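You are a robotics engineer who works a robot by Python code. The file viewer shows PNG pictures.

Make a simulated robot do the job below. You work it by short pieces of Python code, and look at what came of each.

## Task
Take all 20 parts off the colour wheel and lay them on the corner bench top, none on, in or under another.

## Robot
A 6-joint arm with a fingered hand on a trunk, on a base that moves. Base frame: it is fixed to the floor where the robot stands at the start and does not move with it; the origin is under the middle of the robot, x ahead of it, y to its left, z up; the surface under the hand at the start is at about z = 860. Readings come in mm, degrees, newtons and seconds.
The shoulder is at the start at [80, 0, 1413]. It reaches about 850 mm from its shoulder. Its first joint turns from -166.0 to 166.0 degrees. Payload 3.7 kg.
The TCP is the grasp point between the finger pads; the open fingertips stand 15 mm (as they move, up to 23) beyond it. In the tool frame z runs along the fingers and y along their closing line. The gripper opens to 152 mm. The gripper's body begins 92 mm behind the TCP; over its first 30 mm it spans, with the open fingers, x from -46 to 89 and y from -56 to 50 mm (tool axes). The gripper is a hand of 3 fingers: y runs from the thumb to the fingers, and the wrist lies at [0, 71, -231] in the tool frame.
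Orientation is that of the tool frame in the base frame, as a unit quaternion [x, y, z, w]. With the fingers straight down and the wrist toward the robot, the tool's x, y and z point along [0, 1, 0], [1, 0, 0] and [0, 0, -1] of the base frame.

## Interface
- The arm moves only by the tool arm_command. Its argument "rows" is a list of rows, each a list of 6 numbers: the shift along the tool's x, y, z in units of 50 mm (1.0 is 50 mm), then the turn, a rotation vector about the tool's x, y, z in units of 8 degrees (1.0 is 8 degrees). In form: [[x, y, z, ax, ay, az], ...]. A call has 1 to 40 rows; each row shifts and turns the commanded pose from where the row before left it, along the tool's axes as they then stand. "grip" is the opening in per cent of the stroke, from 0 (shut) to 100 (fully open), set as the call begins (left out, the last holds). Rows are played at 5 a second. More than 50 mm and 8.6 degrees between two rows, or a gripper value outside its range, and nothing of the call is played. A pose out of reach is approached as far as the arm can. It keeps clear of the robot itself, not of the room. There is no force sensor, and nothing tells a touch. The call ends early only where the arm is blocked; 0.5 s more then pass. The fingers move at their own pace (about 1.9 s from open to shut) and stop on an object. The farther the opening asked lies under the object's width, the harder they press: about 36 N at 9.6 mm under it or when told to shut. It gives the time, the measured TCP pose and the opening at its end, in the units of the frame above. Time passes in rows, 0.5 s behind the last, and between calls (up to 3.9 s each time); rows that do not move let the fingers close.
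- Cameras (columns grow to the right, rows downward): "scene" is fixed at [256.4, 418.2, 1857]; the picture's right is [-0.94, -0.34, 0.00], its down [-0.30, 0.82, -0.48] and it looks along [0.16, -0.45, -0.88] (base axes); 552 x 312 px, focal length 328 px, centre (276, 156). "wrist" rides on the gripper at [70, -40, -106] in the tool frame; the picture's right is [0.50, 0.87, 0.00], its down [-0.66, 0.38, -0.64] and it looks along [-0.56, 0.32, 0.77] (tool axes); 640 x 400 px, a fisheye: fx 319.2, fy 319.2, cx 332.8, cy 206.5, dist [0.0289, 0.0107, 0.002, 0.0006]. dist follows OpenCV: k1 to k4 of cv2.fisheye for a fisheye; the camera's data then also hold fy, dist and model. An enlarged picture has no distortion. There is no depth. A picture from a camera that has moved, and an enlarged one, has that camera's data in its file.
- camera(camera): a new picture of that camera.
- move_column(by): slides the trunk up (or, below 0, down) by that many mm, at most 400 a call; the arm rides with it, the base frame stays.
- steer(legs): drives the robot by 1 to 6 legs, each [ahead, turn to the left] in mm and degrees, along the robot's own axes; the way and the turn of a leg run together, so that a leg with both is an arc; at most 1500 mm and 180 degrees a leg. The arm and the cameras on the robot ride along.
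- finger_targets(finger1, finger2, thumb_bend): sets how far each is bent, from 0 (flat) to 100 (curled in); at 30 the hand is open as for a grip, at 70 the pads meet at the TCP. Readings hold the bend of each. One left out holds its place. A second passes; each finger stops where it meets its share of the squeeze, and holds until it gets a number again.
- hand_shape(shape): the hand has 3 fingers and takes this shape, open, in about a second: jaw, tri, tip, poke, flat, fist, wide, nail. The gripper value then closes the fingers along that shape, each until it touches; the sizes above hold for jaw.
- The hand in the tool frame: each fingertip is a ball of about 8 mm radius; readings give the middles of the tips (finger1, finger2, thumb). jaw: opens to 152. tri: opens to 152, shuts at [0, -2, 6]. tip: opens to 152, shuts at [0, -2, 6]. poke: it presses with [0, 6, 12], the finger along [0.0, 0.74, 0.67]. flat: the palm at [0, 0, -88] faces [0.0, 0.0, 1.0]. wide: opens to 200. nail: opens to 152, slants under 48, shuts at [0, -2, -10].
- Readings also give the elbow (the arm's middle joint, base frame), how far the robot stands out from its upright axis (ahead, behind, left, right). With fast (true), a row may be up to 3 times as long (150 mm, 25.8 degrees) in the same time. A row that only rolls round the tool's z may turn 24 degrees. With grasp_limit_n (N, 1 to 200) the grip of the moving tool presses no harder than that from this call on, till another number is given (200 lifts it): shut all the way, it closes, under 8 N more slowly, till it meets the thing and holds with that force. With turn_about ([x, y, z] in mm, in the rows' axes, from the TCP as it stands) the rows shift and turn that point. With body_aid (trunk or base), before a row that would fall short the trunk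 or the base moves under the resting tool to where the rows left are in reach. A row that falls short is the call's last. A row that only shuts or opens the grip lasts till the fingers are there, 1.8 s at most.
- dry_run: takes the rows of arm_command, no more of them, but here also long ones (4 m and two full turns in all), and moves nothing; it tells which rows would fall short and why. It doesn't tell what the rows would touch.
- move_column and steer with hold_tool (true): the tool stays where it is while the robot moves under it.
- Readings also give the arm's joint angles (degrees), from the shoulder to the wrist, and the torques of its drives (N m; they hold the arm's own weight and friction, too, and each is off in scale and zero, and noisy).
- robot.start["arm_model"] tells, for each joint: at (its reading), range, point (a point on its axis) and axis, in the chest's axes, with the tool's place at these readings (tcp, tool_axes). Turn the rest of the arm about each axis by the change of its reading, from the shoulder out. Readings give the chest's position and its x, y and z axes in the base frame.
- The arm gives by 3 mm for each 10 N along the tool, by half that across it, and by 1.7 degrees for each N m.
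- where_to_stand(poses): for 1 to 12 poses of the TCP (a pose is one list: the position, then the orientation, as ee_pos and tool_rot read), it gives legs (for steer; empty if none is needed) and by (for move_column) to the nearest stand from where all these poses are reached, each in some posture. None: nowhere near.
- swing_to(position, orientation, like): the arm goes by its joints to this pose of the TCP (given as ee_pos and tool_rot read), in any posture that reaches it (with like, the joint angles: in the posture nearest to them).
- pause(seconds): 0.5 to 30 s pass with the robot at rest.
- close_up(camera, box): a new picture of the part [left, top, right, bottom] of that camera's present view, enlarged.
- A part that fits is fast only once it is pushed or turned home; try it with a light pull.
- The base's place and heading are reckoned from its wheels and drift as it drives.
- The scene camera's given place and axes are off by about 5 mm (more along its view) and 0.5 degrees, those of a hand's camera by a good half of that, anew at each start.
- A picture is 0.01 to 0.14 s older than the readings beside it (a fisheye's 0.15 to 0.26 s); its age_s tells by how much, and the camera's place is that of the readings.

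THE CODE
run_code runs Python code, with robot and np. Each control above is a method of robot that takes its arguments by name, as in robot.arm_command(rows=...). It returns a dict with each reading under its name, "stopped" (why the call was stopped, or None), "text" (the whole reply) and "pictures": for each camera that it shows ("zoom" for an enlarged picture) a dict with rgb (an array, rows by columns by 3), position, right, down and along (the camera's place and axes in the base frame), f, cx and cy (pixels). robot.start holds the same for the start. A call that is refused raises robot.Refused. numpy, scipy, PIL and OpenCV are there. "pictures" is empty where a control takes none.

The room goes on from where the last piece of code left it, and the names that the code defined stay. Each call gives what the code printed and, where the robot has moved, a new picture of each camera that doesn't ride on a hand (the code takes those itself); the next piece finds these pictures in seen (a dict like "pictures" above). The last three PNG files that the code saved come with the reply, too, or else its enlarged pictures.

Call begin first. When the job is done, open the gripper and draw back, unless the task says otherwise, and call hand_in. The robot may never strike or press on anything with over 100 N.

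Request:
begin()

```text
The code runs in /workdir/runs/start0.
time_s: 0.0
ee_pos: [431.3, -331.6, 923.5]
tool_rot: [0.707, 0.707, -0.001, 0.0]
opening: 151.9
shape: jaw
bend: [30.0, 30.0, 30.0]
fingertips: [[73.1, 41.8, 6.4], [-73.1, 41.3, 5.9], [0.3, -83.6, 6.2]]
joint angles: [38.2, 48.8, 0.0, 35.5, -26.1, -115.2, -42.8]
joint torques: [0.73, 16.59, 1.21, 3.42, -0.47, -0.35, -0.1]
elbow: [300.9, -174.5, 1215.1]
trunk travel left (down, up): [-774.0, 66.0]
robot x, y, heading: [-2.2, 1.2, -0.0]
stands out: [564.0, 268.0, 304.0, 417.0]
chest position: [-0.4, 0.4, 1413.1]
chest axes: [[1.0, 0.0, 0.0], [0.0, 1.0, 0.0001], [0.0, -0.0001, 1.0]]
at 0 s; pictures: scene
```

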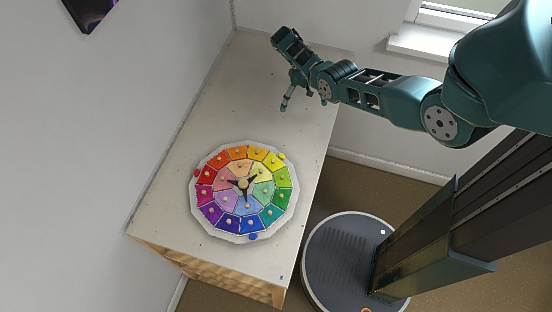

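```python
print(robot.start.keys())
print(robot.start['arm_model'])
print(robot.start['text'])
r=robot.close_up(camera='scene',box=[180,130,310,250])
print(r['text'])
from PIL import Image
Image.fromarray(r['pictures']['zoom']['rgb']).save('z.png')
r=robot.camera(camera='wrist')
print(r['text'])
Image.fromarray(r['pictures']['wrist']['rgb']).save('w.png')
print({k:v for k,v in r['pictures']['wrist'].items() if k!='rgb'})
print({k:v for k,v in robot.start['pictures']['scene'].items() if k!='rgb'})
```

```text
dict_keys(['stopped', 'text', 'time_s', 'ee_pos', 'tool_rot', 'opening', 'shape', 'bend', 'fingertips', 'joint angles', 'joint torques', 'elbow', 'trunk travel left (down, up)', 'robot x, y, heading', 'stands out', 'chest position', 'chest axes', 'pictures', 'arm_model'])
{'at': [38.21, 48.75, 0.0, 35.47, -26.06, -115.17, -42.85], 'range': [[-164.0, 164.0], [-66.0, 124.0], [0.0, 0.0], [2.0, 147.0], [-164.0, 164.0], [-115.0, 55.0], [-172.0, 172.0]], 'point': [[80.0, 0.2, 98.3], [80.0, 0.2, 0.1], [140.4, -47.5, -67.4], [299.8, -172.9, -198.6], [362.4, -222.2, -241.9], [501.6, -331.8, -259.8], [456.6, -331.8, -313.4]], 'axis': [[0.0, -0.0001, -1.0], [-0.6186, -0.7857, 0.0001], [0.0, 0.0, 0.0], [-0.6186, -0.7857, 0.0001], [0.7817, -0.6155, -0.1006], [-0.521, -0.7331, 0.4372], [-0.6427, -0.0002, -0.7661]], 'slides': [False, False, False, False, False, False, False], 'tcp': [430.9, -331.8, -490.4], 'tool_axes': [[-0.0001, 1.0, -0.0002], [1.0, 0.0001, 0.0002], [0.0002, -0.0002, -1.0]]}
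time_s: 0.0
ee_pos: [431.3, -331.6, 923.5]
tool_rot: [0.707, 0.707, -0.001, 0.0]
opening: 151.9
shape: jaw
bend: [30.0, 30.0, 30.0]
fingertips: [[73.1, 41.8, 6.4], [-73.1, 41.3, 5.9], [0.3, -83.6, 6.2]]
joint angles: [38.2, 48.8, 0.0, 35.5, -26.1, -115.2, -42.8]
joint torques: [0.73, 16.59, 1.21, 3.42, -0.47, -0.35, -0.1]
elbow: [300.9, -174.5, 1215.1]
trunk travel left (down, up): [-774.0, 66.0]
robot x, y, heading: [-2.2, 1.2, -0.0]
stands out: [564.0, 268.0, 304.0, 417.0]
chest position: [-0.4, 0.4, 1413.1]
chest axes: [[1.0, 0.0, 0.0], [0.0, 1.0, 0.0001], [0.0, -0.0001, 1.0]]
2.60 times; it has an f, cx and cy of its own
taken
{'position': array([ 393.2, -261.6, 1029.7]), 'right': array([ 8.664e-01,  4.993e-01, -4.000e-04]), 'down': array([ 0.3828, -0.6639,  0.6425]), 'along': array([ 0.3206, -0.5568, -0.7663]), 'f': 319.2, 'cx': 332.8, 'cy': 206.5, 'fy': 319.2, 'dist': array([0.0289, 0.0107, 0.002 , 0.0006]), 'model': 'fisheye', 'age_s': 0.203}
{'position': array([ 256.4,  418.2, 1857. ]), 'right': array([-0.9407, -0.3391,  0.    ]), 'down': array([-0.2969,  0.8235, -0.4834]), 'along': array([ 0.1639, -0.4547, -0.8754]), 'f': 327.8, 'cx': 276.0, 'cy': 156.0, 'age_s': 0.116}
at 0 s; pictures: z.png, w.png
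```

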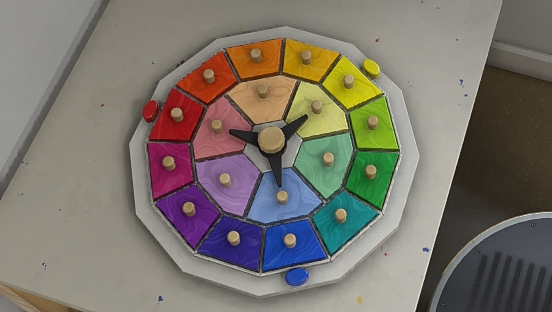

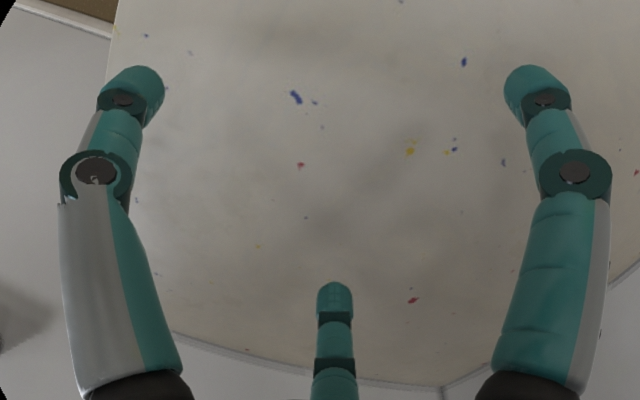

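```python
import cv2
def save(p,name,scale=1):
    im=Image.fromarray(p['rgb'] if isinstance(p,dict) else p)
    if scale!=1: im=im.resize((int(im.width*scale),int(im.height*scale)),Image.LANCZOS)
    im.save(name)
r=robot.close_up(camera='scene',box=[210,165,280,205]); print(r['text']); save(r['pictures']['zoom'],'a.png',2)
r=robot.close_up(camera='scene',box=[215,205,305,255]); save(r['pictures']['zoom'],'b.png',2)
r=robot.close_up(camera='scene',box=[100,10,400,312]); save(r['pictures']['zoom'],'c.png',2)
```

```text
7.80 times; it has an f, cx and cy of its own
at 0 s; pictures: a.png, b.png, c.png
```

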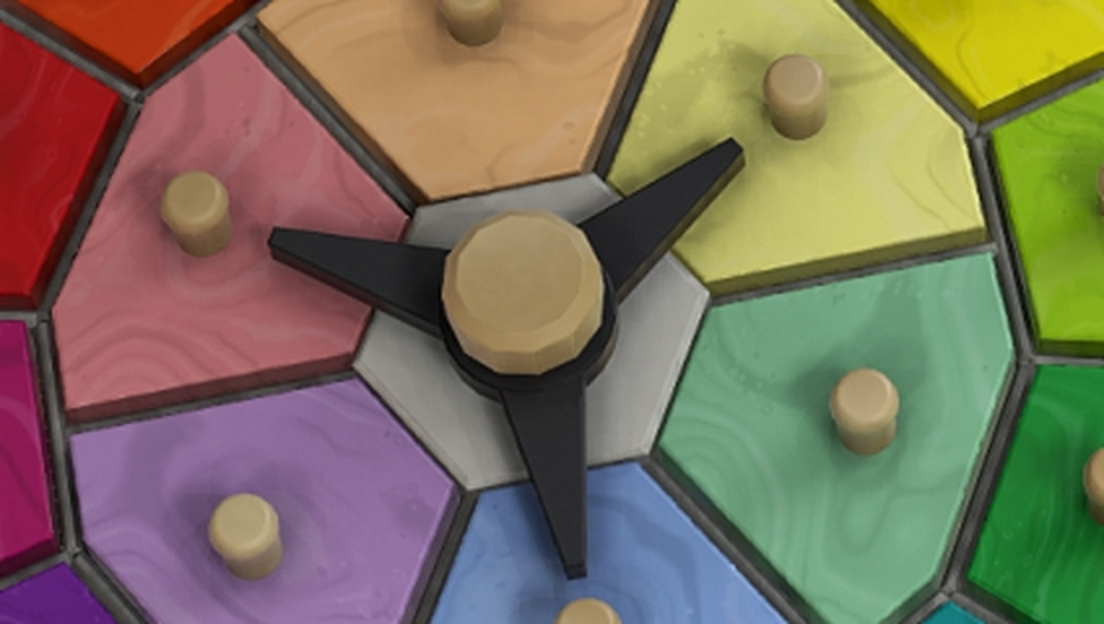

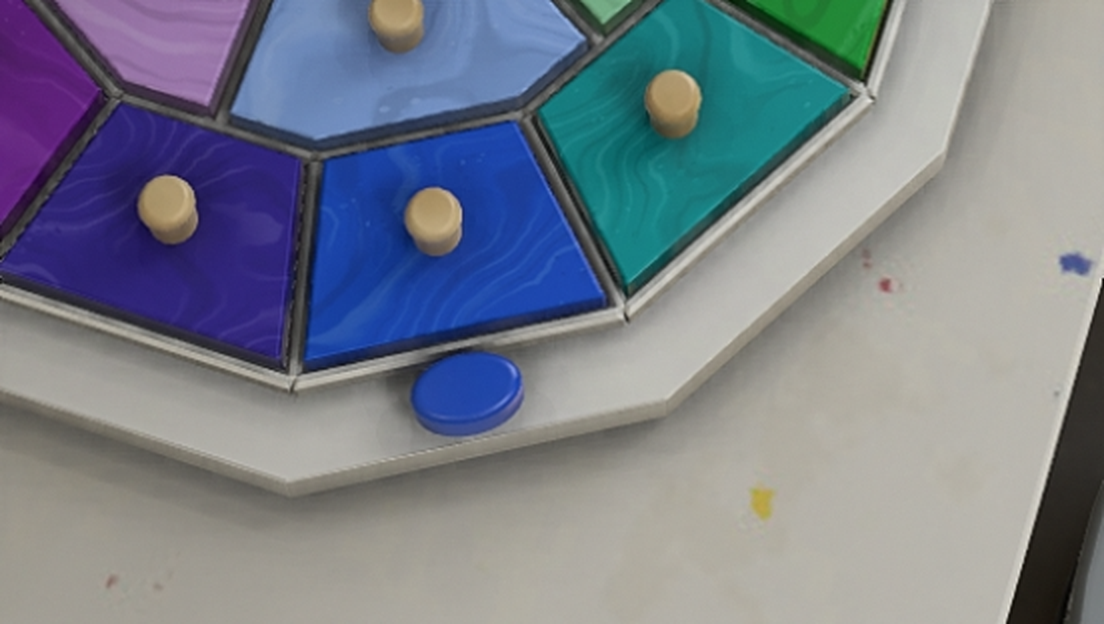

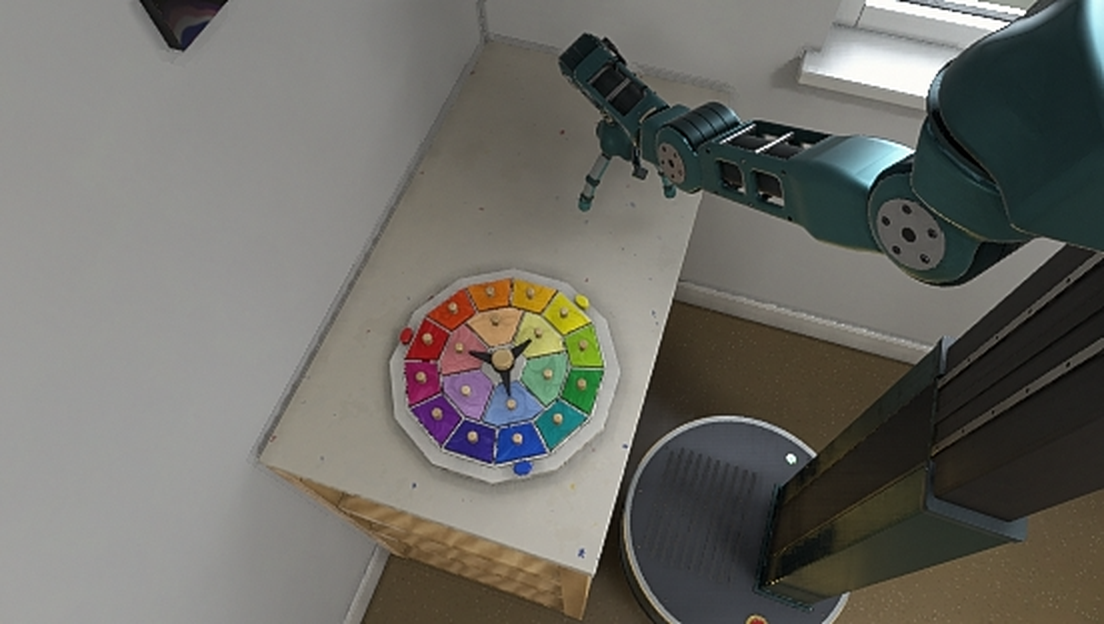

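```python
from scipy.spatial.transform import Rotation as Rot
np.set_printoptions(precision=1,suppress=True,linewidth=150)
def ray(p,u,v):
    x=(u-p['cx'])/p['f']; y=(v-p['cy'])/p.get('fy',p['f'])
    if p.get('model')=='fisheye':
        td=np.hypot(x,y); k=p['dist']; t=td
        for _ in range(20):
            t=td/(1+k[0]*t**2+k[1]*t**4+k[2]*t**6+k[3]*t**8)
        s=np.sin(t)/max(td,1e-9)
        d=p['right']*x*s+p['down']*y*s+p['along']*np.cos(t)
    else:
        d=p['right']*x+p['down']*y+p['along']
    return d/np.linalg.norm(d)
def onz(p,u,v,z):
    d=ray(p,u,v); return p['position']+d*(z-p['position'][2])/d[2]
def proj(p,P):
    P=np.atleast_2d(np.array(P,float))-p['position']
    X=P@p['right'];Y=P@p['down'];Z=P@p['along']
    if p.get('model')=='fisheye':
        rr=np.hypot(X,Y); t=np.arctan2(rr,Z); k=p['dist']
        td=t*(1+k[0]*t**2+k[1]*t**4+k[2]*t**6+k[3]*t**8)
        s=td/np.maximum(rr,1e-9)
        return np.c_[p['cx']+p['f']*X*s,p['cy']+p.get('fy',p['f'])*Y*s]
    return np.c_[p['cx']+p['f']*X/Z,p['cy']+p['f']*Y/Z]
def ortho(p,x0,x1,y0,y1,z,res=1.0):
    # picture: up = +x, left = +y
    xs=np.arange(x1,x0,-res); ys=np.arange(y1,y0,-res)
    X,Y=np.meshgrid(xs,ys,indexing='ij')
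    uv=proj(p,np.c_[X.ravel(),Y.ravel(),np.full(X.size,z)]).astype(np.float32)
    return cv2.remap(p['rgb'],uv[:,0].reshape(X.shape),uv[:,1].reshape(X.shape),cv2.INTER_CUBIC)
pc=r['pictures']['zoom']
for n,(u,v) in dict(fl=(258,460),nl=(594,572),fr=(487,38),nr=(728,92),e=(680,270)).items():
    print(n,onz(pc,u/2,v/2,860))
for n,(u,v) in dict(c=(503,362),l=(389,370),r=(620,370),t=(515,270),b=(495,483)).items():
    print(n,onz(pc,u/2,v/2,875))
save(ortho(pc,200,850,-800,450,860,1),'o.png')
```

```text
fl [789.  311.4 860. ]
nl [267.9 289.5 860. ]
fr [ 829.4 -645.8  860. ]
nr [ 306.7 -664.9  860. ]
e [ 285.9 -222.5  860. ]
c [503.1  46.5 875. ]
l [666.1 119.8 875. ]
r [325.2  -3.1 875. ]
t [ 549.3 -117.8  875. ]
b [440.9 226.1 875. ]
at 0 s; pictures: o.png
```

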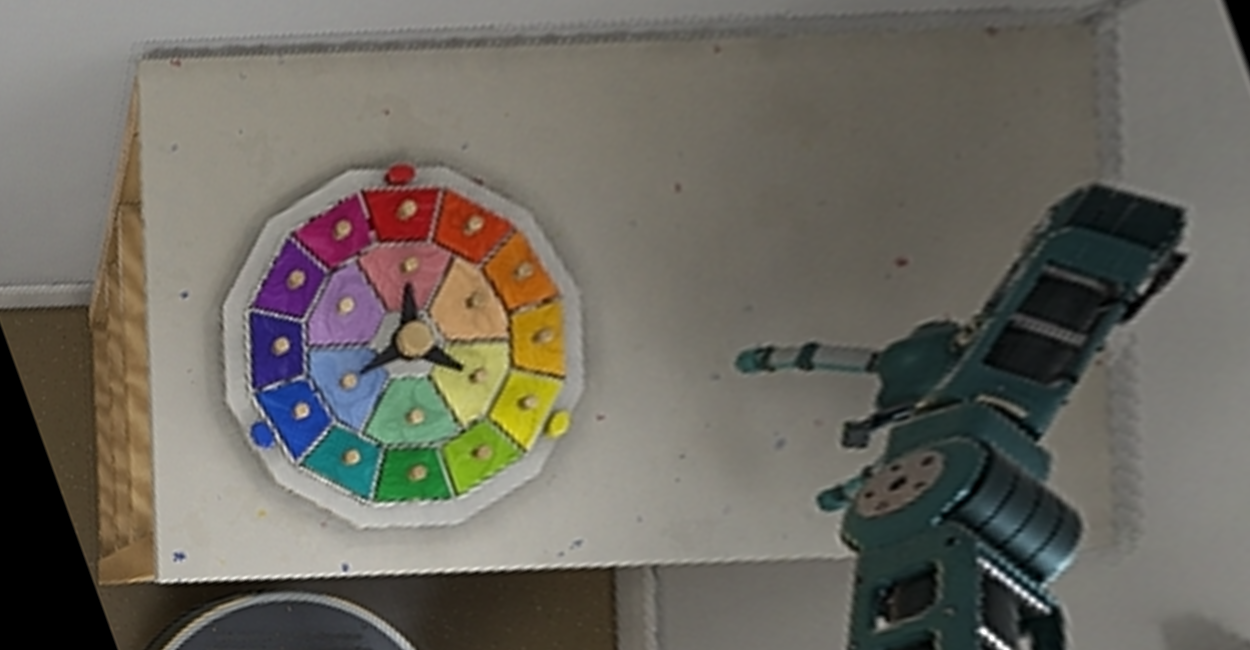

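```python
AM=robot.start['arm_model']
q0=np.array(AM['at']); QR=np.array(AM['range'])
def fk(q,chest=np.array([-0.4,0.4,1413.1]),pts=False):
    R=np.eye(3); t=np.zeros(3); P=[]
    for i in range(7):
        p=np.array(AM['point'][i]); P.append(R@p+t+chest)
        if i==2: continue
        a=np.array(AM['axis'][i]); a=a/np.linalg.norm(a)
        Ri=Rot.from_rotvec(a*np.radians(q[i]-q0[i])).as_matrix()
        t=R@(p-Ri@p)+t; R=R@Ri
    pos=R@np.array(AM['tcp'])+t+chest; Rt=R@np.array(AM['tool_axes']).T
    return (pos,Rt,np.array(P)) if pts else (pos,Rt)
from scipy.optimize import least_squares
idx=[0,1,3,4,5,6]
def ik(pos,R,qi,chest=np.array([-0.4,0.4,1413.1])):
    def f(x):
        q=np.zeros(7); q[idx]=x; p,Rt=fk(q,chest)
        return np.r_[p-pos,300*Rot.from_matrix(Rt@R.T).as_rotvec()]
    s=least_squares(f,np.clip(np.array(qi)[idx],QR[idx,0]+.01,QR[idx,1]-.01),bounds=(QR[idx,0],QR[idx,1]),max_nfev=60)
    q=np.zeros(7); q[idx]=s.x
    return q,np.linalg.norm(s.fun)
R0=np.array([[0,1,0],[1,0,0],[0,0,-1.]]).T
def Ryaw(a): return Rot.from_euler('z',a,degrees=True).as_matrix()@R0
for yaw in [0,-60,-90,-120,-150,-180]:
    print('yaw',yaw)
    for P in [(380,47),(630,47),(500,170),(350,-200),(740,-200),(360,-570),(740,-570)]:
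        best=None
        for q7 in [-42+yaw*-1, -42+yaw,0]:
            qi=q0.copy(); qi[0]=-np.degrees(np.arctan2(P[1],P[0]-80)); qi[6]=(q7+180)%360-180; qi[4]=0;qi[5]=-70
            q,e=ik(np.array([*P,885.]),Ryaw(yaw),qi)
            if best is None or e<best[1]-.01: best=(q,e)
        print(P,best[0],round(best[1],1))
```

```text
yaw 0
(380, 47) [  -7.1   52.1    0.     2.     4.6 -105.7    6.2] 99.7
(630, 47) [  -4.3   58.     0.    13.5    2.9 -103.8    4.1] 65.4
(500, 170) [ -19.    47.3    0.    29.7   13.4 -115.    20.5] 2.0
(350, -200) [  32.9   22.2    0.    62.9  -23.4 -115.   -39.9] 78.0
(740, -200) [ 15.5  61.2   0.   13.5 -10.1 -95.  -14.3] 164.0
(360, -570) [ 58.8  58.9   0.   13.5 -33.1 -84.3 -51.4] 100.7
(740, -570) [ 38.5  63.6   0.   13.5 -23.7 -79.1 -32.6] 295.1
yaw -60
(380, 47) [   0.1    4.7    0.    97.4   38.2 -115.    74.2] 31.3
(630, 47) [  1.3  56.7   0.   13.5  33.2 -88.8  52.2] 39.9
(500, 170) [ -13.4   30.9    0.    61.8   39.2 -102.7   78.8] 0.0
(350, -200) [  40.2   40.6    0.    29.7   13.9 -115.    21.1] 81.7
(740, -200) [ 20.3  60.7   0.   13.5  24.3 -88.9  35.5] 153.9
(360, -570) [ 63.5  60.2   0.   13.5  -2.3 -99.2  -3.3] 125.7
(740, -570) [ 42.   64.    0.   13.5  11.7 -84.1  15.7] 303.1
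yaw -90
(380, 47) [   4.6    1.     0.   106.    41.8 -105.9   97.7] 0.0
(630, 47) [  2.4  55.5   0.   13.5  41.7 -74.   73.7] 15.4
(500, 170) [-13.2  23.4   0.   74.6  38.8 -87.8 105.3] 0.0
(350, -200) [  42.2   13.6    0.    81.6   32.5 -115.    59.2] 53.7
(740, -200) [ 21.7  59.7   0.   13.5  36.7 -76.8  57.8] 134.1
(360, -570) [ 66.2  59.9   0.   13.5  15.3 -96.6  22.1] 121.2
(740, -570) [ 43.5  63.4   0.   13.5  27.9 -76.4  38.9] 290.7
yaw -120
(380, 47) [  3.2  -5.    0.  112.5  35.1 -87.4 121.6] 0.0
(630, 47) [  1.6  44.1   0.   36.7  38.7 -64.9 106.4] 0.0
(500, 170) [-15.7  17.6   0.   83.8  28.1 -72.6 134.1] 0.0
(350, -200) [  48.1    9.3    0.    95.6   41.6 -113.    86. ] 0.0
(740, -200) [ 22.   58.6   0.   13.5  43.8 -61.1  79.1] 109.7
(360, -570) [ 68.5  59.2   0.   13.5  30.1 -87.5  45.7] 106.0
(740, -570) [ 44.3  62.4   0.   13.5  40.  -63.8  60. ] 270.8
yaw -150
(380, 47) [ -2.7  -9.3   0.  116.8  18.1 -71.6 152.5] 0.0
(630, 47) [ -1.3  35.9   0.   52.7  22.3 -54.3 143.8] 0.0
(500, 170) [-20.5  14.7   0.   88.1   6.8 -63.3 169.6] 0.0
(350, -200) [ 48.4   3.3   0.  103.3  39.3 -95.5 109.4] 0.0
(740, -200) [ 20.9  57.6   0.   13.5  43.1 -43.4 103.9] 86.9
(360, -570) [ 69.6  58.    0.   13.5  40.2 -73.6  67.4] 83.2
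(740, -570) [ 44.1  61.5   0.   13.5  46.9 -48.3  80.7] 248.7
yaw -180
(380, 47) [ -11.5  -10.2    0.   117.5   -7.9  -68.1 -168.2] 0.0
(630, 47) [  -5.8   34.1    0.    56.    -5.3  -50.3 -172. ] 2.3
(500, 170) [ -25.9   15.6    0.    86.8  -17.8  -66.4 -152.3] 0.0
(350, -200) [ 45.1  -2.1   0.  109.4  27.7 -78.2 136.3] 0.0
(740, -200) [ 18.5  57.    0.   13.5  24.3 -27.7 144.1] 72.4
(360, -570) [ 69.4  56.9   0.   13.5  44.2 -56.6  89.6] 58.0
(740, -570) [ 43.1  60.7   0.   13.5  45.2 -31.8 106. ] 230.0
at 0 s; pictures: none, as the robot has not moved
```

```python
def best_ik(P,yaw,dz,qs=None):
    best=None
    for q7 in [0,60,120,160]:
        qi=np.array([-np.degrees(np.arctan2(P[1],P[0]-80)),10,0,80,20,-70,q7])
        q,e=ik(np.array(P,float),Ryaw(yaw),qi,np.array([-0.4,0.4,1413.1+dz]))
        if best is None or e<best[1]-.01: best=(q,e)
        if e<.01: break
    return best
for dz in [-200,-300]:
  for yaw in [-90,-120,-150,-180]:
    print('dz',dz,'yaw',yaw)
    for P in [(380,47),(630,47),(500,170),(350,-200),(740,-200),(360,-570),(600,-450),(700,-570)]:
        q,e=best_ik((*P,885),yaw,dz)
        pts=fk(q,np.array([-0.4,0.4,1413.1+dz]),True)[2]
        print(P,q,round(e,1),'elbow',pts[3],'wr',pts[5])
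```

```text
dz -200 yaw -90
(380, 47) [   1.2    7.     0.   132.1   50.7 -115.   125.1] 87.3 elbow [156.   -1.1 878.7] wr [ 353.7   -5.4 1053.7]
(630, 47) [   2.5   54.2    0.    59.6   43.  -109.6  104.1] 0.0 elbow [ 376.7  -12.5 1041.9] wr [ 630.   -23.7 1115.6]
(500, 170) [ -13.3   34.5    0.   100.2   44.1 -115.   130.1] 6.8 elbow [296.   51.6 951.8] wr [ 500.9  100.  1111.1]
(350, -200) [  36.9    7.3    0.   117.4   44.3 -115.    85.4] 186.0 elbow [142.1 -46.3 879.1] wr [ 330.2 -187.4  999.2]
(740, -200) [ 22.2  76.    0.   13.5  36.8 -93.9  68.4] 88.7 elbow [ 394.  -127.9 1164.4] wr [ 636.  -226.7 1126.8]
(360, -570) [  66.4   77.4    0.    10.8   17.1 -115.    27.1] 77.8 elbow [ 216.2 -311.6 1173.1] wr [ 320.6 -550.3 1130.1]
(600, -450) [  45.    76.5    0.    13.5   28.8 -105.    48.4] 106.0 elbow [ 320.  -240.  1167.4] wr [ 504.9 -425.1 1132.1]
(700, -570) [ 45.7  76.9   0.   13.5  27.6 -92.8  44.1] 227.9 elbow [ 317.2 -243.3 1170.3] wr [ 500.  -430.9 1137.2]
dz -200 yaw -120
(380, 47) [   2.7    9.     0.   139.    40.9 -115.   147.1] 37.2 elbow [167.3  -3.7 881.5] wr [ 335.8  -11.8 1084.6]
(630, 47) [  1.6  47.3   0.   74.6  34.9 -98.3 130.9] 0.0 elbow [ 354.    -7.3 1007.2] wr [ 594.6  -14.2 1115.6]
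(500, 170) [ -15.7   30.8    0.   109.2   28.  -106.9  152. ] 0.0 elbow [276.7  56.  937.8] wr [ 464.6  108.8 1115.6]
(350, -200) [  44.    12.4    0.   121.    51.8 -115.   112.9] 113.9 elbow [156.8 -74.  887.3] wr [ 311.  -223.  1041.3]
(740, -200) [ 22.5  75.4   0.   13.5  40.  -77.8  92.2] 61.1 elbow [ 392.8 -129.4 1160.8] wr [ 633.8 -229.5 1120.5]
(360, -570) [  68.8   75.9    0.    13.5   32.  -106.4   55.5] 60.4 elbow [ 202.5 -316.  1164. ] wr [ 297.  -559.6 1126.2]
(600, -450) [ 46.4  75.8   0.   13.5  38.1 -91.   73.2] 81.9 elbow [ 313.7 -245.3 1163.5] wr [ 493.8 -434.6 1125.3]
(700, -570) [ 46.8  76.2   0.   13.5  37.9 -79.1  68.2] 205.0 elbow [ 312.4 -247.  1165.6] wr [ 491.5 -437.5 1129. ]
dz -200 yaw -150
(380, 47) [  -2.6    9.7    0.   144.7   19.3 -115.   167.2] 13.0 elbow [171.8   4.7 882.7] wr [ 316.    11.3 1103.7]
(630, 47) [ -1.3  43.    0.   83.7  18.  -90.3 157.3] 0.0 elbow [338.    6.4 987.4] wr [ 568.8   11.7 1115.6]
(500, 170) [ -19.9   28.6    0.   113.1    6.9 -102.2  172. ] 10.6 elbow [262.3  66.8 930.4] wr [ 440.4  131.4 1114.3]
(350, -200) [  47.6   14.3    0.   128.1   47.1 -115.   135.8] 51.3 elbow [159.2 -86.6 891. ] wr [ 285.8 -225.1 1076.8]
(740, -200) [ 21.4  75.    0.   13.5  34.2 -61.3 119. ] 35.3 elbow [ 395.1 -122.8 1158.7] wr [ 637.9 -217.8 1116.7]
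(360, -570) [ 70.1  75.3   0.   13.5  39.2 -91.7  79.9] 34.8 elbow [ 195.3 -318.2 1160.7] wr [ 284.3 -563.5 1120.3]
(600, -450) [ 46.4  75.3   0.   13.5  39.6 -74.6  97.2] 54.1 elbow [ 313.2 -245.1 1160.2] wr [ 493.  -434.2 1119.5]
(700, -570) [ 46.7  75.4   0.   13.5  41.2 -62.9  91.5] 178.8 elbow [ 312.3 -246.2 1161. ] wr [ 491.3 -436.1 1120.9]
dz -200 yaw -180
(380, 47) [  -6.8    9.8    0.   146.5   -5.7 -115.   172. ] 69.3 elbow [171.9  11.5 882.9] wr [ 308.    27.8 1108.5]
(630, 47) [ -1.9  41.7   0.   85.7   3.4 -87.2 172. ] 61.2 elbow [332.6   8.8 981.5] wr [ 561.7   16.3 1112.4]
(500, 170) [ -25.9   29.4    0.   112.   -16.8 -103.8 -163.7] 0.0 elbow [257.8  86.9 932.9] wr [ 429.3  170.1 1115.6]
(350, -200) [  45.2   15.1    0.   135.6   30.7 -115.   157.3] 13.5 elbow [166.1 -86.5 892.8] wr [ 277.9 -198.9 1104. ]
(740, -200) [ 18.7  74.9   0.   13.5  15.7 -48.9 155.1] 18.9 elbow [ 400.3 -108.2 1158. ] wr [ 647.1 -192.  1115.5]
(360, -570) [ 69.8  74.9   0.   13.5  38.5 -75.2 104.4] 6.7 elbow [ 196.6 -317.3 1158.4] wr [ 286.6 -561.9 1116.2]
(600, -450) [ 44.9  74.9   0.   13.5  31.6 -58.4 125.4] 29.6 elbow [ 319.4 -238.7 1158.4] wr [ 503.8 -422.9 1116.3]
(700, -570) [ 45.5  74.8   0.   13.5  35.  -46.7 119.1] 156.0 elbow [ 316.8 -241.1 1157.7] wr [ 499.3 -427.1 1114.9]
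dz -300 yaw -90
(380, 47) [   8.    19.2    0.   136.2   70.9 -115.   144.4] 140.7 elbow [223.4 -19.6 802.3] wr [ 362.9  -39.2 1025.6]
(630, 47) [   2.3   65.     0.    57.1   45.8 -115.   111.4] 15.5 elbow [ 403.6  -12.7 1000.8] wr [ 643.6  -22.5 1110.3]
(500, 170) [ -12.7   43.9    0.    99.3   49.4 -115.   138.8] 58.6 elbow [334.9  58.3 891.3] wr [ 515.3   99.  1079.8]
(350, -200) [  63.5   50.6    0.   147.   141.9 -115.   172. ] 188.1 elbow [ 207.2 -255.3  923.4] wr [ 186.8 -214.5 1183.5]
(740, -200) [  22.4   84.4    0.    13.5   37.9 -101.2   73.7] 83.3 elbow [ 396.9 -130.  1114.9] wr [ 641.1 -230.4 1116.3]
(360, -570) [  66.1   89.     0.     2.    17.8 -115.    28.8] 79.1 elbow [ 218.3 -311.9 1142.1] wr [ 324.7 -551.7 1111.5]
(600, -450) [  45.1   84.8    0.    13.5   30.7 -112.7   52.8] 101.2 elbow [ 321.6 -242.7 1117. ] wr [ 507.8 -429.8 1119.9]
(700, -570) [ 45.9  84.2   0.   13.5  28.6 -99.2  47.4] 223.0 elbow [ 318.3 -245.9 1113.5] wr [ 501.9 -435.7 1113.7]
dz -300 yaw -120
(380, 47) [   7.1   16.9    0.   142.8   51.9 -115.   157.4] 103.4 elbow [211.1 -15.9 796.7] wr [ 333.9  -31.3 1029.9]
(630, 47) [   1.6   56.9    0.    78.    36.7 -108.9  138.7] 0.0 elbow [384.5  -8.2 955.9] wr [ 594.6  -14.2 1115.6]
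(500, 170) [ -15.3   42.     0.   110.1   31.4 -115.   159. ] 26.0 elbow [325.1  67.6 883. ] wr [ 473.2  108.  1097.7]
(350, -200) [  50.1   24.4    0.   125.9   73.6 -115.   134.6] 161.5 elbow [ 190.4 -132.2  816.8] wr [ 293.  -255.1 1026.8]
(740, -200) [ 22.7  84.1   0.   13.5  39.5 -85.1  98. ] 55.0 elbow [ 396.3 -131.6 1113.2] wr [ 639.9 -233.4 1113.1]
(360, -570) [  68.9   84.6    0.    13.5   34.1 -114.4   60.8] 55.1 elbow [ 203.3 -319.5 1116.3] wr [ 298.4 -565.8 1118.6]
(600, -450) [ 46.5  84.3   0.   13.5  38.9 -98.2  78.6] 76.4 elbow [ 315.6 -248.5 1114.5] wr [ 497.2 -440.2 1115.5]
(700, -570) [ 47.   83.5   0.   13.5  38.1 -85.   72.5] 199.0 elbow [ 313.7 -250.3 1109.5] wr [ 493.9 -443.3 1106.7]
dz -300 yaw -150
(380, 47) [  -0.    15.8    0.   147.    24.6 -115.   171. ] 89.6 elbow [206.2   0.6 794.2] wr [ 317.1    0.7 1033.8]
(630, 47) [  -1.3   53.3    0.    86.8   18.5 -103.1  161.6] 0.0 elbow [374.1   7.3 937.2] wr [ 568.8   11.7 1115.6]
(500, 170) [ -20.7   41.     0.   114.9    5.7 -115.   172. ] 25.9 elbow [313.9  89.2 878.7] wr [ 443.9  138.4 1103.2]
(350, -200) [  51.5   23.6    0.   131.5   59.7 -115.   148.9] 108.7 elbow [ 184.4 -131.5  814.3] wr [ 272.8 -242.8 1036.8]
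(740, -200) [ 21.4  84.1   0.   13.5  32.  -69.6 124.6] 28.9 elbow [ 399.  -124.8 1112.9] wr [ 644.8 -221.3 1112.7]
(360, -570) [ 70.1  84.4   0.   13.5  40.  -99.4  85.9] 29.0 elbow [ 196.3 -322.1 1114.7] wr [ 286.  -570.4 1115.8]
(600, -450) [ 46.5  84.1   0.   13.5  38.7 -82.1 103. ] 48.0 elbow [ 315.6 -248.5 1113. ] wr [ 497.1 -440.2 1112.9]
(700, -570) [ 46.9  82.9   0.   13.5  39.8 -68.7  96.5] 171.7 elbow [ 314.1 -249.9 1106. ] wr [ 494.5 -442.6 1100.5]
dz -300 yaw -180
(380, 47) [ -15.8   17.2    0.   147.   -18.3 -115.   172. ] 106.0 elbow [208.9  37.1 797.4] wr [ 310.    65.7 1039.7]
(630, 47) [  -4.2   52.     0.    90.2   -1.8 -102.   172. ] 62.4 elbow [369.3  21.8 930.4] wr [ 556.8   35.5 1115.7]
(500, 170) [ -26.1   41.4    0.   113.5  -18.8 -115.  -168.3] 18.8 elbow [305.8 111.4 880.2] wr [ 434.1  174.2 1102.3]
(350, -200) [  48.1   22.     0.   138.3   37.9 -115.   163.9] 83.3 elbow [ 186.9 -118.9  810. ] wr [ 267.8 -209.  1044.6]
(740, -200) [ 18.8  84.2   0.   13.5  13.9 -58.5 158.1] 12.4 elbow [ 404.5 -109.8 1113.6] wr [ 654.5 -194.8 1113.9]
(360, -570) [ 69.8  84.4   0.   13.5  37.4 -83.3 110.6] 0.5 elbow [ 198.  -321.5 1114.5] wr [ 289.1 -569.3 1115.6]
(600, -450) [ 45.   84.1   0.   13.5  29.3 -67.  130.7] 23.1 elbow [ 322.2 -242.1 1113.1] wr [ 508.9 -428.8 1113.1]
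(700, -570) [ 45.7  82.5   0.   13.5  32.  -53.2 124.3] 148.1 elbow [ 319.3 -244.8 1103.7] wr [ 503.7 -433.7 1096.4]
at 0 s; pictures: none, as the robot has not moved
```

```python
import time
S={'last':robot.start}
def pose():
    r=S['last']; return np.array(r['ee_pos'],float),Rot.from_quat(r['tool_rot']).as_matrix()
def mkrows(way,p=None,R=None,step=40,astep=8):
    if p is None: p,R=pose()
    rows=[]
    for w in way:
        P,Rt=np.array(w[0],float),w[1]; st=w[2] if len(w)>2 else step
        if Rt is None: Rt=R
        rv=Rot.from_matrix(R.T@Rt).as_rotvec(degrees=True)
        n=max(1,int(np.ceil(max(np.linalg.norm(P-p)/st,np.linalg.norm(rv)/astep)-1e-6)))
        d=(P-p)/n; dR=Rot.from_rotvec(rv/n,degrees=True).as_matrix()
        for i in range(n):
            rows.append([float(x) for x in np.r_[R.T@d/50,rv/n/8]]); R=R@dR; p=p+d
    return rows
def brief(r):
    R=Rot.from_quat(r['tool_rot']).as_matrix()
    yaw=np.degrees(np.arctan2(R[1,1],R[0,1]))
    print('t',r['time_s'],'pos',r['ee_pos'],'yaw %.1f'%yaw,'z-axis',np.round(R[:,2]*1000),'open',r['opening'],'q',r['joint angles'],'STOP' if r['stopped'] else '',r['stopped'] or '')
def play(rows,v=True,**kw):
    for i in range(0,len(rows),40):
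        r=robot.arm_command(rows=rows[i:i+40],**kw); S['last']=r
        if r['stopped']: brief(r); print(r['text']); raise RuntimeError('stopped')
    if v: brief(r)
    return r
def go(way,step=40,v=True,**kw):
    return play(mkrows(way,step=step),v=v,**kw)
def wrist(name=None):
    p=robot.camera(camera='wrist')['pictures']['wrist']
    if name: save(p,name)
    return p
way=[((431,-332,980),Ryaw(0)),((440,-300,1000),Ryaw(-75)),((440,-250,1020),Ryaw(-150))]
print(robot.dry_run(rows=mkrows(way))['text'])
```

```text
would fall short: row 1, 2, 8, 10, 11, 12, 13, 14, 15, 16, 17, 18, 19, 20, 21, 22 (row 1: joint 5 at its end (1 is at the shoulder); short by 27.0 mm and 0.0 degrees; another posture of the arm reaches the last pose; with body_aid the robot looks for a place from which the rows are in reach)
fingertips at the last pose, as now bent (base frame): [[440.0, -335.0, 1013.0], [367.0, -208.0, 1013.0], [512.0, -208.0, 1014.0]]
at 0 s; pictures: scene
```

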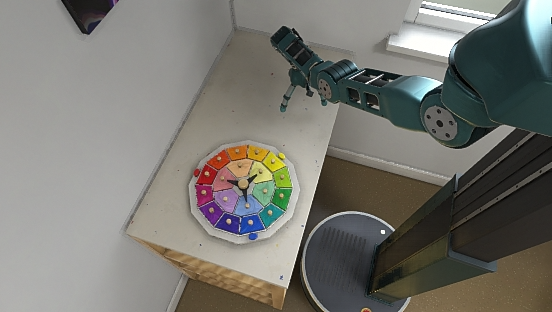

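```python
def chest(): return np.array(S['last']['chest position'],float)
qc=np.array(S['last']['joint angles'])
qt,e=ik(np.array([450,-200,1020.]),Ryaw(-150),[30,10,0,80,30,-70,110]); print(qt,e)
qm=qc.copy(); qm[5]=-100; qm[1]=42
way=[]
for a,b,n in [(qc,qm,3),(qm,qt,14)]:
    for s in np.linspace(0,1,n+1)[1:]:
        p,R=fk(a+(b-a)*s); way.append((p,R))
        tips=np.array(S['last']['fingertips'])@R.T+p
        print(p,R[:,2].round(2)*100,'tip zmin %.0f'%tips[:,2].min())
print(robot.dry_run(rows=mkrows(way))['text'])
```

```text
[  37.3   22.7    0.   106.6   38.4 -107.1  131.7] 6.759997070043682e-13
[ 430.5 -332.7  900.1] [   4.   -2. -100.] tip zmin 891
[ 430.1 -332.4  877.6] [   7.   -4. -100.] tip zmin 866
[ 429.6 -331.1  856.1] [ 11.  -6. -99.] tip zmin 841
[ 451.4 -343.9  864.7] [ 20. -17. -97.] tip zmin 841
[ 467.9 -355.4  876.4] [ 25. -28. -93.] tip zmin 843
[ 479.2 -364.7  890. ] [ 28. -38. -88.] tip zmin 849
[ 485.5 -370.8  904.2] [ 27. -46. -84.] tip zmin 856
[ 487.8 -373.1  918. ] [ 24. -52. -82.] tip zmin 865
[ 486.9 -371.   930.9] [ 20. -56. -80.] tip zmin 876
[ 483.9 -364.3  942.5] [ 15. -57. -81.] tip zmin 889
[ 479.5 -352.9  952.9] [ 10. -55. -83.] tip zmin 903
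[ 474.6 -336.8  962.5] [  6. -51. -86.] tip zmin 918
[ 469.7 -316.4  971.9] [  2. -44. -90.] tip zmin 934
[ 465.  -292.   981.7] [ -0. -36. -93.] tip zmin 952
[ 460.3 -264.   992.6] [ -1. -25. -97.] tip zmin 971
[ 455.5 -233.1 1005.2] [ -1. -13. -99.] tip zmin 992
[ 450. -200. 1020.] [   0.    0. -100.] tip zmin 1014
every row is in reach
fingertips at the last pose, as now bent (base frame): [[450.0, -285.0, 1013.0], [377.0, -158.0, 1014.0], [522.0, -158.0, 1014.0]]
at 0 s; pictures: scene
```

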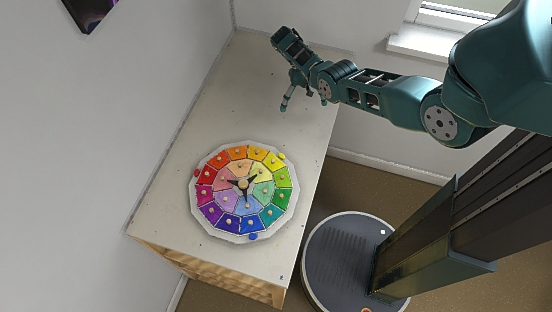

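```python
qm=qc.copy(); qm[5]=-105; qm[1]=62; qm[3]=45
way=[]
for a,b,n in [(qc,qm,3),(qm,qt,14)]:
    for s in np.linspace(0,1,n+1)[1:]:
        p,R=fk(a+(b-a)*s); way.append((p,R))
        tips=np.array(S['last']['fingertips'])@R.T+p
        print(p,R[:,2].round(2)*100,'tip zmin %.0f'%tips[:,2].min(),'ymin %.0f'%tips[:,1].min())
print(robot.dry_run(rows=mkrows(way))['text'])
```

```text
[ 481.3 -372.4  973.5] [ 15. -11. -98.] tip zmin 955 ymin -444
[ 527.4 -409.  1033.8] [ 29. -22. -93.] tip zmin 1005 ymin -478
[ 567.6 -440.6 1103.2] [ 42. -32. -85.] tip zmin 1065 ymin -505
[ 576.6 -443.3 1101. ] [ 47. -40. -79.] tip zmin 1053 ymin -513
[ 580.5 -444.7 1099. ] [ 49. -48. -73.] tip zmin 1042 ymin -517
[ 579.7 -444.  1096.3] [ 48. -55. -68.] tip zmin 1033 ymin -517
[ 574.8 -440.8 1092.2] [ 45. -61. -66.] tip zmin 1026 ymin -511
[ 566.5 -434.4 1086.3] [ 40. -65. -65.] tip zmin 1019 ymin -499
[ 555.7 -424.3 1078.5] [ 34. -67. -66.] tip zmin 1012 ymin -481
[ 543.3 -410.3 1069.2] [ 28. -67. -69.] tip zmin 1007 ymin -457
[ 529.9 -392.  1058.7] [ 22. -64. -74.] tip zmin 1003 ymin -429
[ 516.3 -369.2 1047.9] [ 16. -59. -79.] tip zmin 1000 ymin -420
[ 502.6 -342.3 1037.6] [ 11. -51. -85.] tip zmin 999 ymin -405
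[ 489.3 -311.3 1028.8] [  7. -41. -91.] tip zmin 999 ymin -384
[ 476.2 -276.8 1022.4] [  4. -29. -96.] tip zmin 1002 ymin -357
[ 463.2 -239.5 1019.2] [  2. -15. -99.] tip zmin 1007 ymin -323
[ 450. -200. 1020.] [   0.    0. -100.] tip zmin 1014 ymin -284
every row is in reach
fingertips at the last pose, as now bent (base frame): [[450.0, -285.0, 1013.0], [377.0, -158.0, 1013.0], [522.0, -159.0, 1014.0]]
at 0 s; pictures: scene
```

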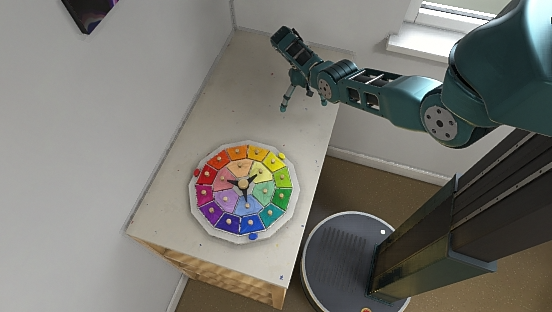

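```python
r=go(way)
r=go([((450,-200,1020),Ryaw(-150))])
w1=wrist('w1.png'); print(r['text'])
```

```text
t 7.9 pos [448.8, -200.7, 1018.3] yaw -150.0 z-axis [    0.    -0. -1000.] open 151.9 q [37.4, 22.5, 0.0, 106.7, 38.3, -107.0, 131.6]  
t 8.4 pos [451.3, -201.0, 1021.6] yaw -149.9 z-axis [    0.    -0. -1000.] open 151.9 q [37.2, 22.9, 0.0, 106.5, 38.4, -107.2, 131.8]  
time_s: 8.4
ee_pos: [451.3, -201.0, 1021.6]
tool_rot: [0.866, -0.499, 0.0, 0.0]
opening: 151.9
shape: jaw
bend: [30.0, 30.0, 30.0]
fingertips: [[73.1, 41.8, 6.4], [-73.1, 41.3, 5.9], [0.3, -83.6, 6.2]]
joint angles: [37.2, 22.9, 0.0, 106.5, 38.4, -107.2, 131.8]
joint torques: [0.91, 12.44, 0.66, 4.24, 0.28, 0.36, -0.05]
elbow: [211.9, -98.3, 1111.6]
joints allow a turn about the tool's z of: [50.0, -10.0]
trunk travel left (down, up): [-774.0, 66.0]
robot x, y, heading: [-2.2, 1.2, -0.0]
stands out: [549.0, 268.0, 304.0, 304.0]
chest position: [-0.5, 0.6, 1413.1]
chest axes: [[1.0, 0.0, 0.0001], [0.0, 1.0, 0.0], [-0.0001, 0.0, 1.0]]
at 8 s; pictures: scene, w1.png
```

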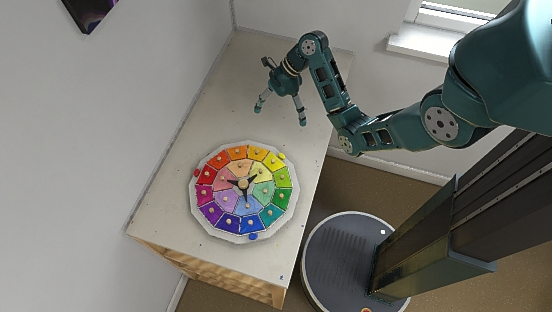

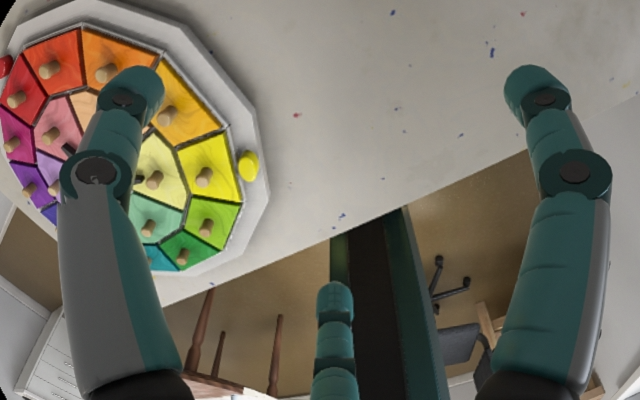

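```python
r=robot.pause(seconds=1); S['last']=r; brief(r)
S['cmd']=pose()
def go(way,step=40,v=True,hold=0,**kw):
    p,R=S['cmd']
    rows=mkrows(way,p,R,step=step)+[[0.]*6]*hold
    try:
        r=play(rows,v=v,**kw)
    except RuntimeError:
        S['cmd']=pose(); raise
    Rl=R
    for w in way:
        if w[1] is not None: Rl=w[1]
    S['cmd']=(np.array(way[-1][0],float),Rl)
    if 'short' in r['text']: print(r['text'])
    return r
def check(way,step=40):
    p,R=S['cmd']; t=robot.dry_run(rows=mkrows(way,p,R,step=150,astep=25))['text']
    return t.split('\n')[0]
V=[]
for P,yaw in [((520,-60,1000),-150),((560,50,1000),-145),((520,150,1000),-135),((440,50,1000),-145)]:
    print(check([(P,Ryaw(yaw))]))
    r=go([(P,Ryaw(yaw))],hold=3)
    V.append(wrist())
save(V[0],'v0.png',1.5);save(V[1],'v1.png',1.5);save(V[3],'v3.png',1.5)
```

```text
t 9.4 pos [451.3, -201.2, 1021.5] yaw -149.9 z-axis [    0.    -0. -1000.] open 151.9 q [37.3, 22.9, 0.0, 106.5, 38.4, -107.2, 131.8]  
every row is in reach
t 10.9 pos [520.3, -58.3, 999.5] yaw -149.9 z-axis [    0.    -0. -1000.] open 151.9 q [13.9, 21.4, 0.0, 103.8, 26.6, -93.7, 145.4]  
every row is in reach
t 12.2 pos [561.1, 50.8, 999.1] yaw -145.0 z-axis [    0.    -0. -1000.] open 151.9 q [-1.5, 26.2, 0.0, 95.6, 20.8, -87.0, 152.0]  
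every row is in reach
t 13.5 pos [519.8, 150.1, 999.2] yaw -135.2 z-axis [    2.     6. -1000.] open 151.9 q [-14.3, 22.9, 0.0, 101.1, 19.2, -88.1, 155.2]  
every row is in reach
t 15.1 pos [440.0, 51.3, 998.4] yaw -145.2 z-axis [    4.     3. -1000.] open 151.9 q [-1.9, 8.2, 0.0, 124.0, 20.8, -96.3, 156.0]
at 15 s; pictures: scene, v0.png, v1.png, v3.png
```

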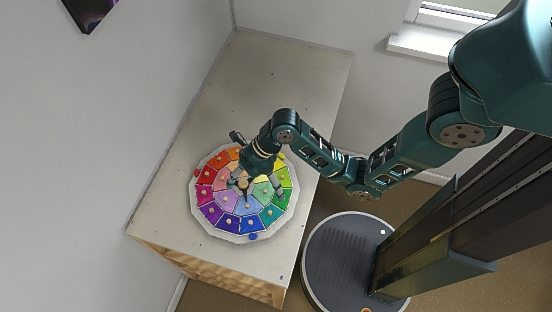

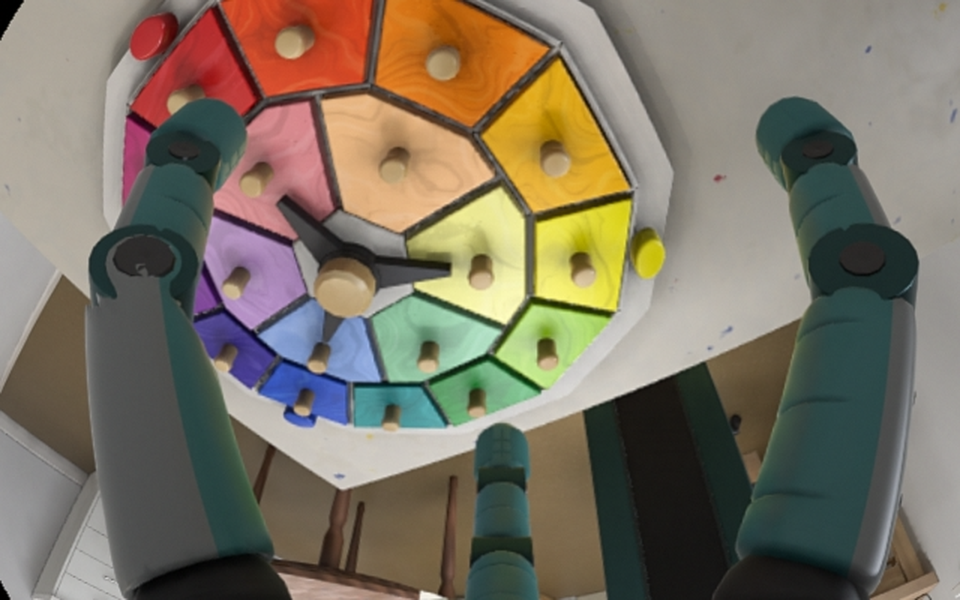

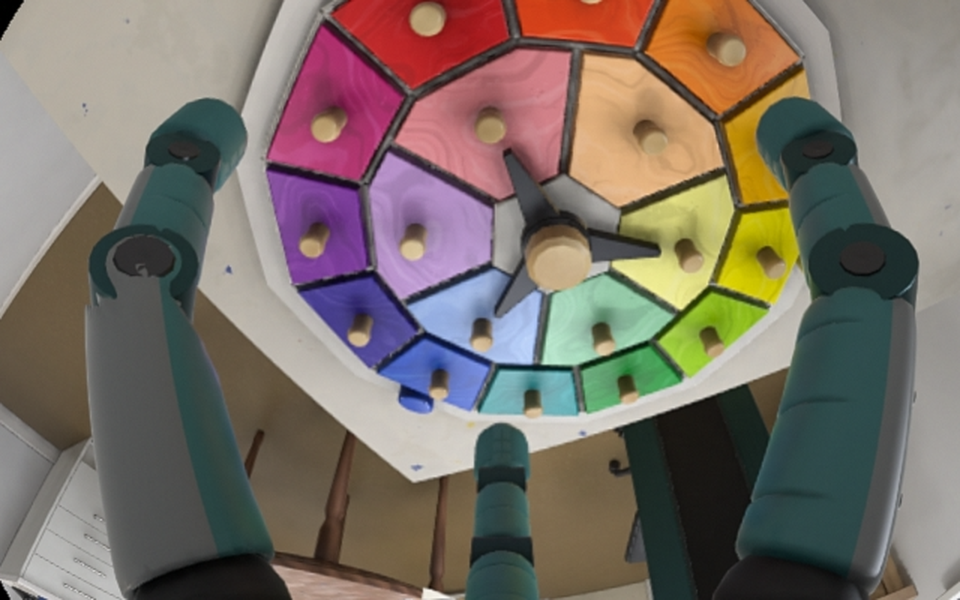

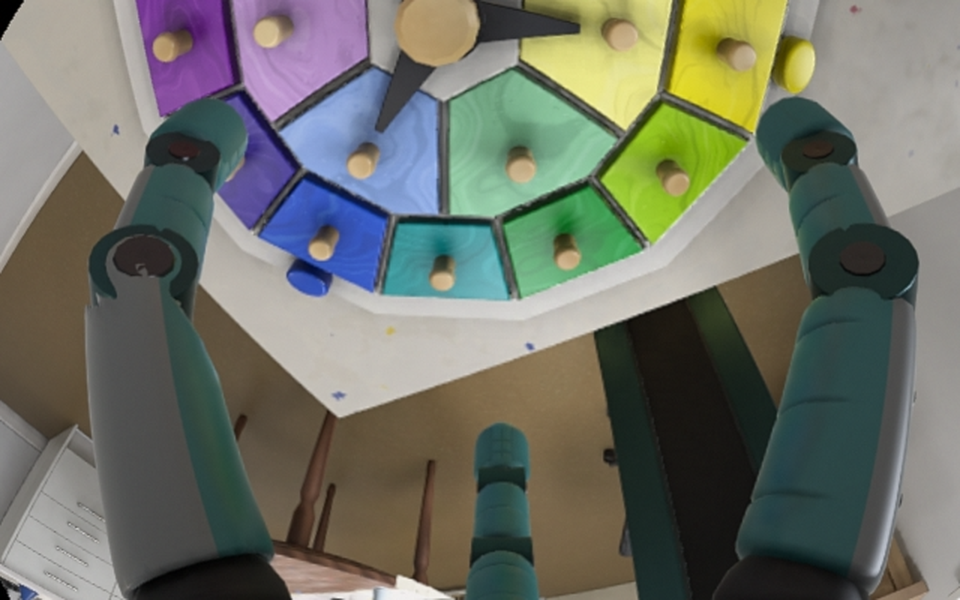

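```python
obs={0:dict(RO=(290,42),O=(442,64),YO=(556,162),Y=(584,272),YG=(547,358),G=(477,407),T=(391,422),B=(302,406),I=(222,362),peach=(392,168),ly=(480,277),mint=(428,362),lb=(317,363),lilac=(233,287),pink=(252,183),cap=(344,288),s1=(339,476),s2=(719,178),c=(341,490)),
1:dict(R=(427,18),O=(731,50),M=(324,126),P=(311,244),I=(358,335),B=(438,390),T=(533,408),G=(629,393),YG=(714,344),Y=(773,266),pink=(490,126),peach=(653,138),ly=(690,259),mint=(603,343),lb=(482,339),lilac=(412,246),cap=(558,262),s1=(417,467),s3=(228,269),s4=(582,433),c=(414,483)),
3:dict(P=(167,47),lilac=(267,32),ly=(620,35),Y=(740,56),YG=(675,181),G=(567,256),T=(441,277),B=(320,247),lb=(361,165),mint=(520,168),cap=(434,27),s1=(338,395),s2=(855,9),s3=(115,129),s4=(530,346),c=(339,417))}
def tri(rs):
    A=np.zeros((3,3));b=np.zeros(3)
    for o,d in rs:
        M=np.eye(3)-np.outer(d,d);A+=M;b+=M@o
    X=np.linalg.solve(A,b)
    return X,[np.linalg.norm(np.cross(X-o,d)) for o,d in rs]
names=sorted({k for o in obs.values() for k in o})
K0={}
for n in names:
    rs=[(V[i]['position'],ray(V[i],(o[n][0]+.5)/1.5-.5,(o[n][1]+.5)/1.5-.5)) for i,o in obs.items() if n in o]
    if len(rs)>1:
        X,e=tri(rs);K0[n]=X;print(n,X,np.array(e))
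z=robot.close_up(camera='wrist',box=[220,0,420,125])['pictures']['zoom'];save(z,'z1.png',1.5)
z=robot.close_up(camera='wrist',box=[180,110,400,230])['pictures']['zoom'];save(z,'z2.png',1.5)
save(V[2],'v2.png',1.5)
```

```text
B [439.5 152.2 908.1] [1.7 1.  1.8]
G [379.2  41.9 905.8] [0.7 0.9 1.3]
I [499.6 172.1 906.8] [0.4 0.4]
O [570.5 -59.7 909.2] [0.1 0.1]
P [564.  155.3 911. ] [0.4 0.4]
T [394.4 105.3 906.4] [1.4 1.  2.1]
Y [446.5 -64.4 906.7] [0.9 1.1 0.9]
YG [399.  -20.3 906.2] [0.2 0.5 0.7]
c [281.7 277.9 867.1] [1.2 1.1 0.9]
cap [504.8  47.2 914.6] [2.  1.6 2.4]
lb [467.  107.2 908.2] [1.  0.7 1.7]
lilac [539.  109.7 909. ] [1.8 0.5 2.2]
ly [472.  -16.8 908.1] [1.1 0.4 1.4]
mint [432.8  44.3 906.8] [1.2 0.5 1.5]
peach [543.3 -15.1 908.4] [0.1 0.1]
pink [576.3  48.7 907.8] [0.2 0.2]
s1 [303.4 260.9 864.6] [1.4 0.7 1.8]
s2 [ 441.1 -155.1  867.7] [0.5 0.5]
s3 [561.7 252.5 868.6] [0.4 0.4]
s4 [294.1  97.3 867.3] [0. 0.]
at 15 s; pictures: z1.png, z2.png, v2.png
```

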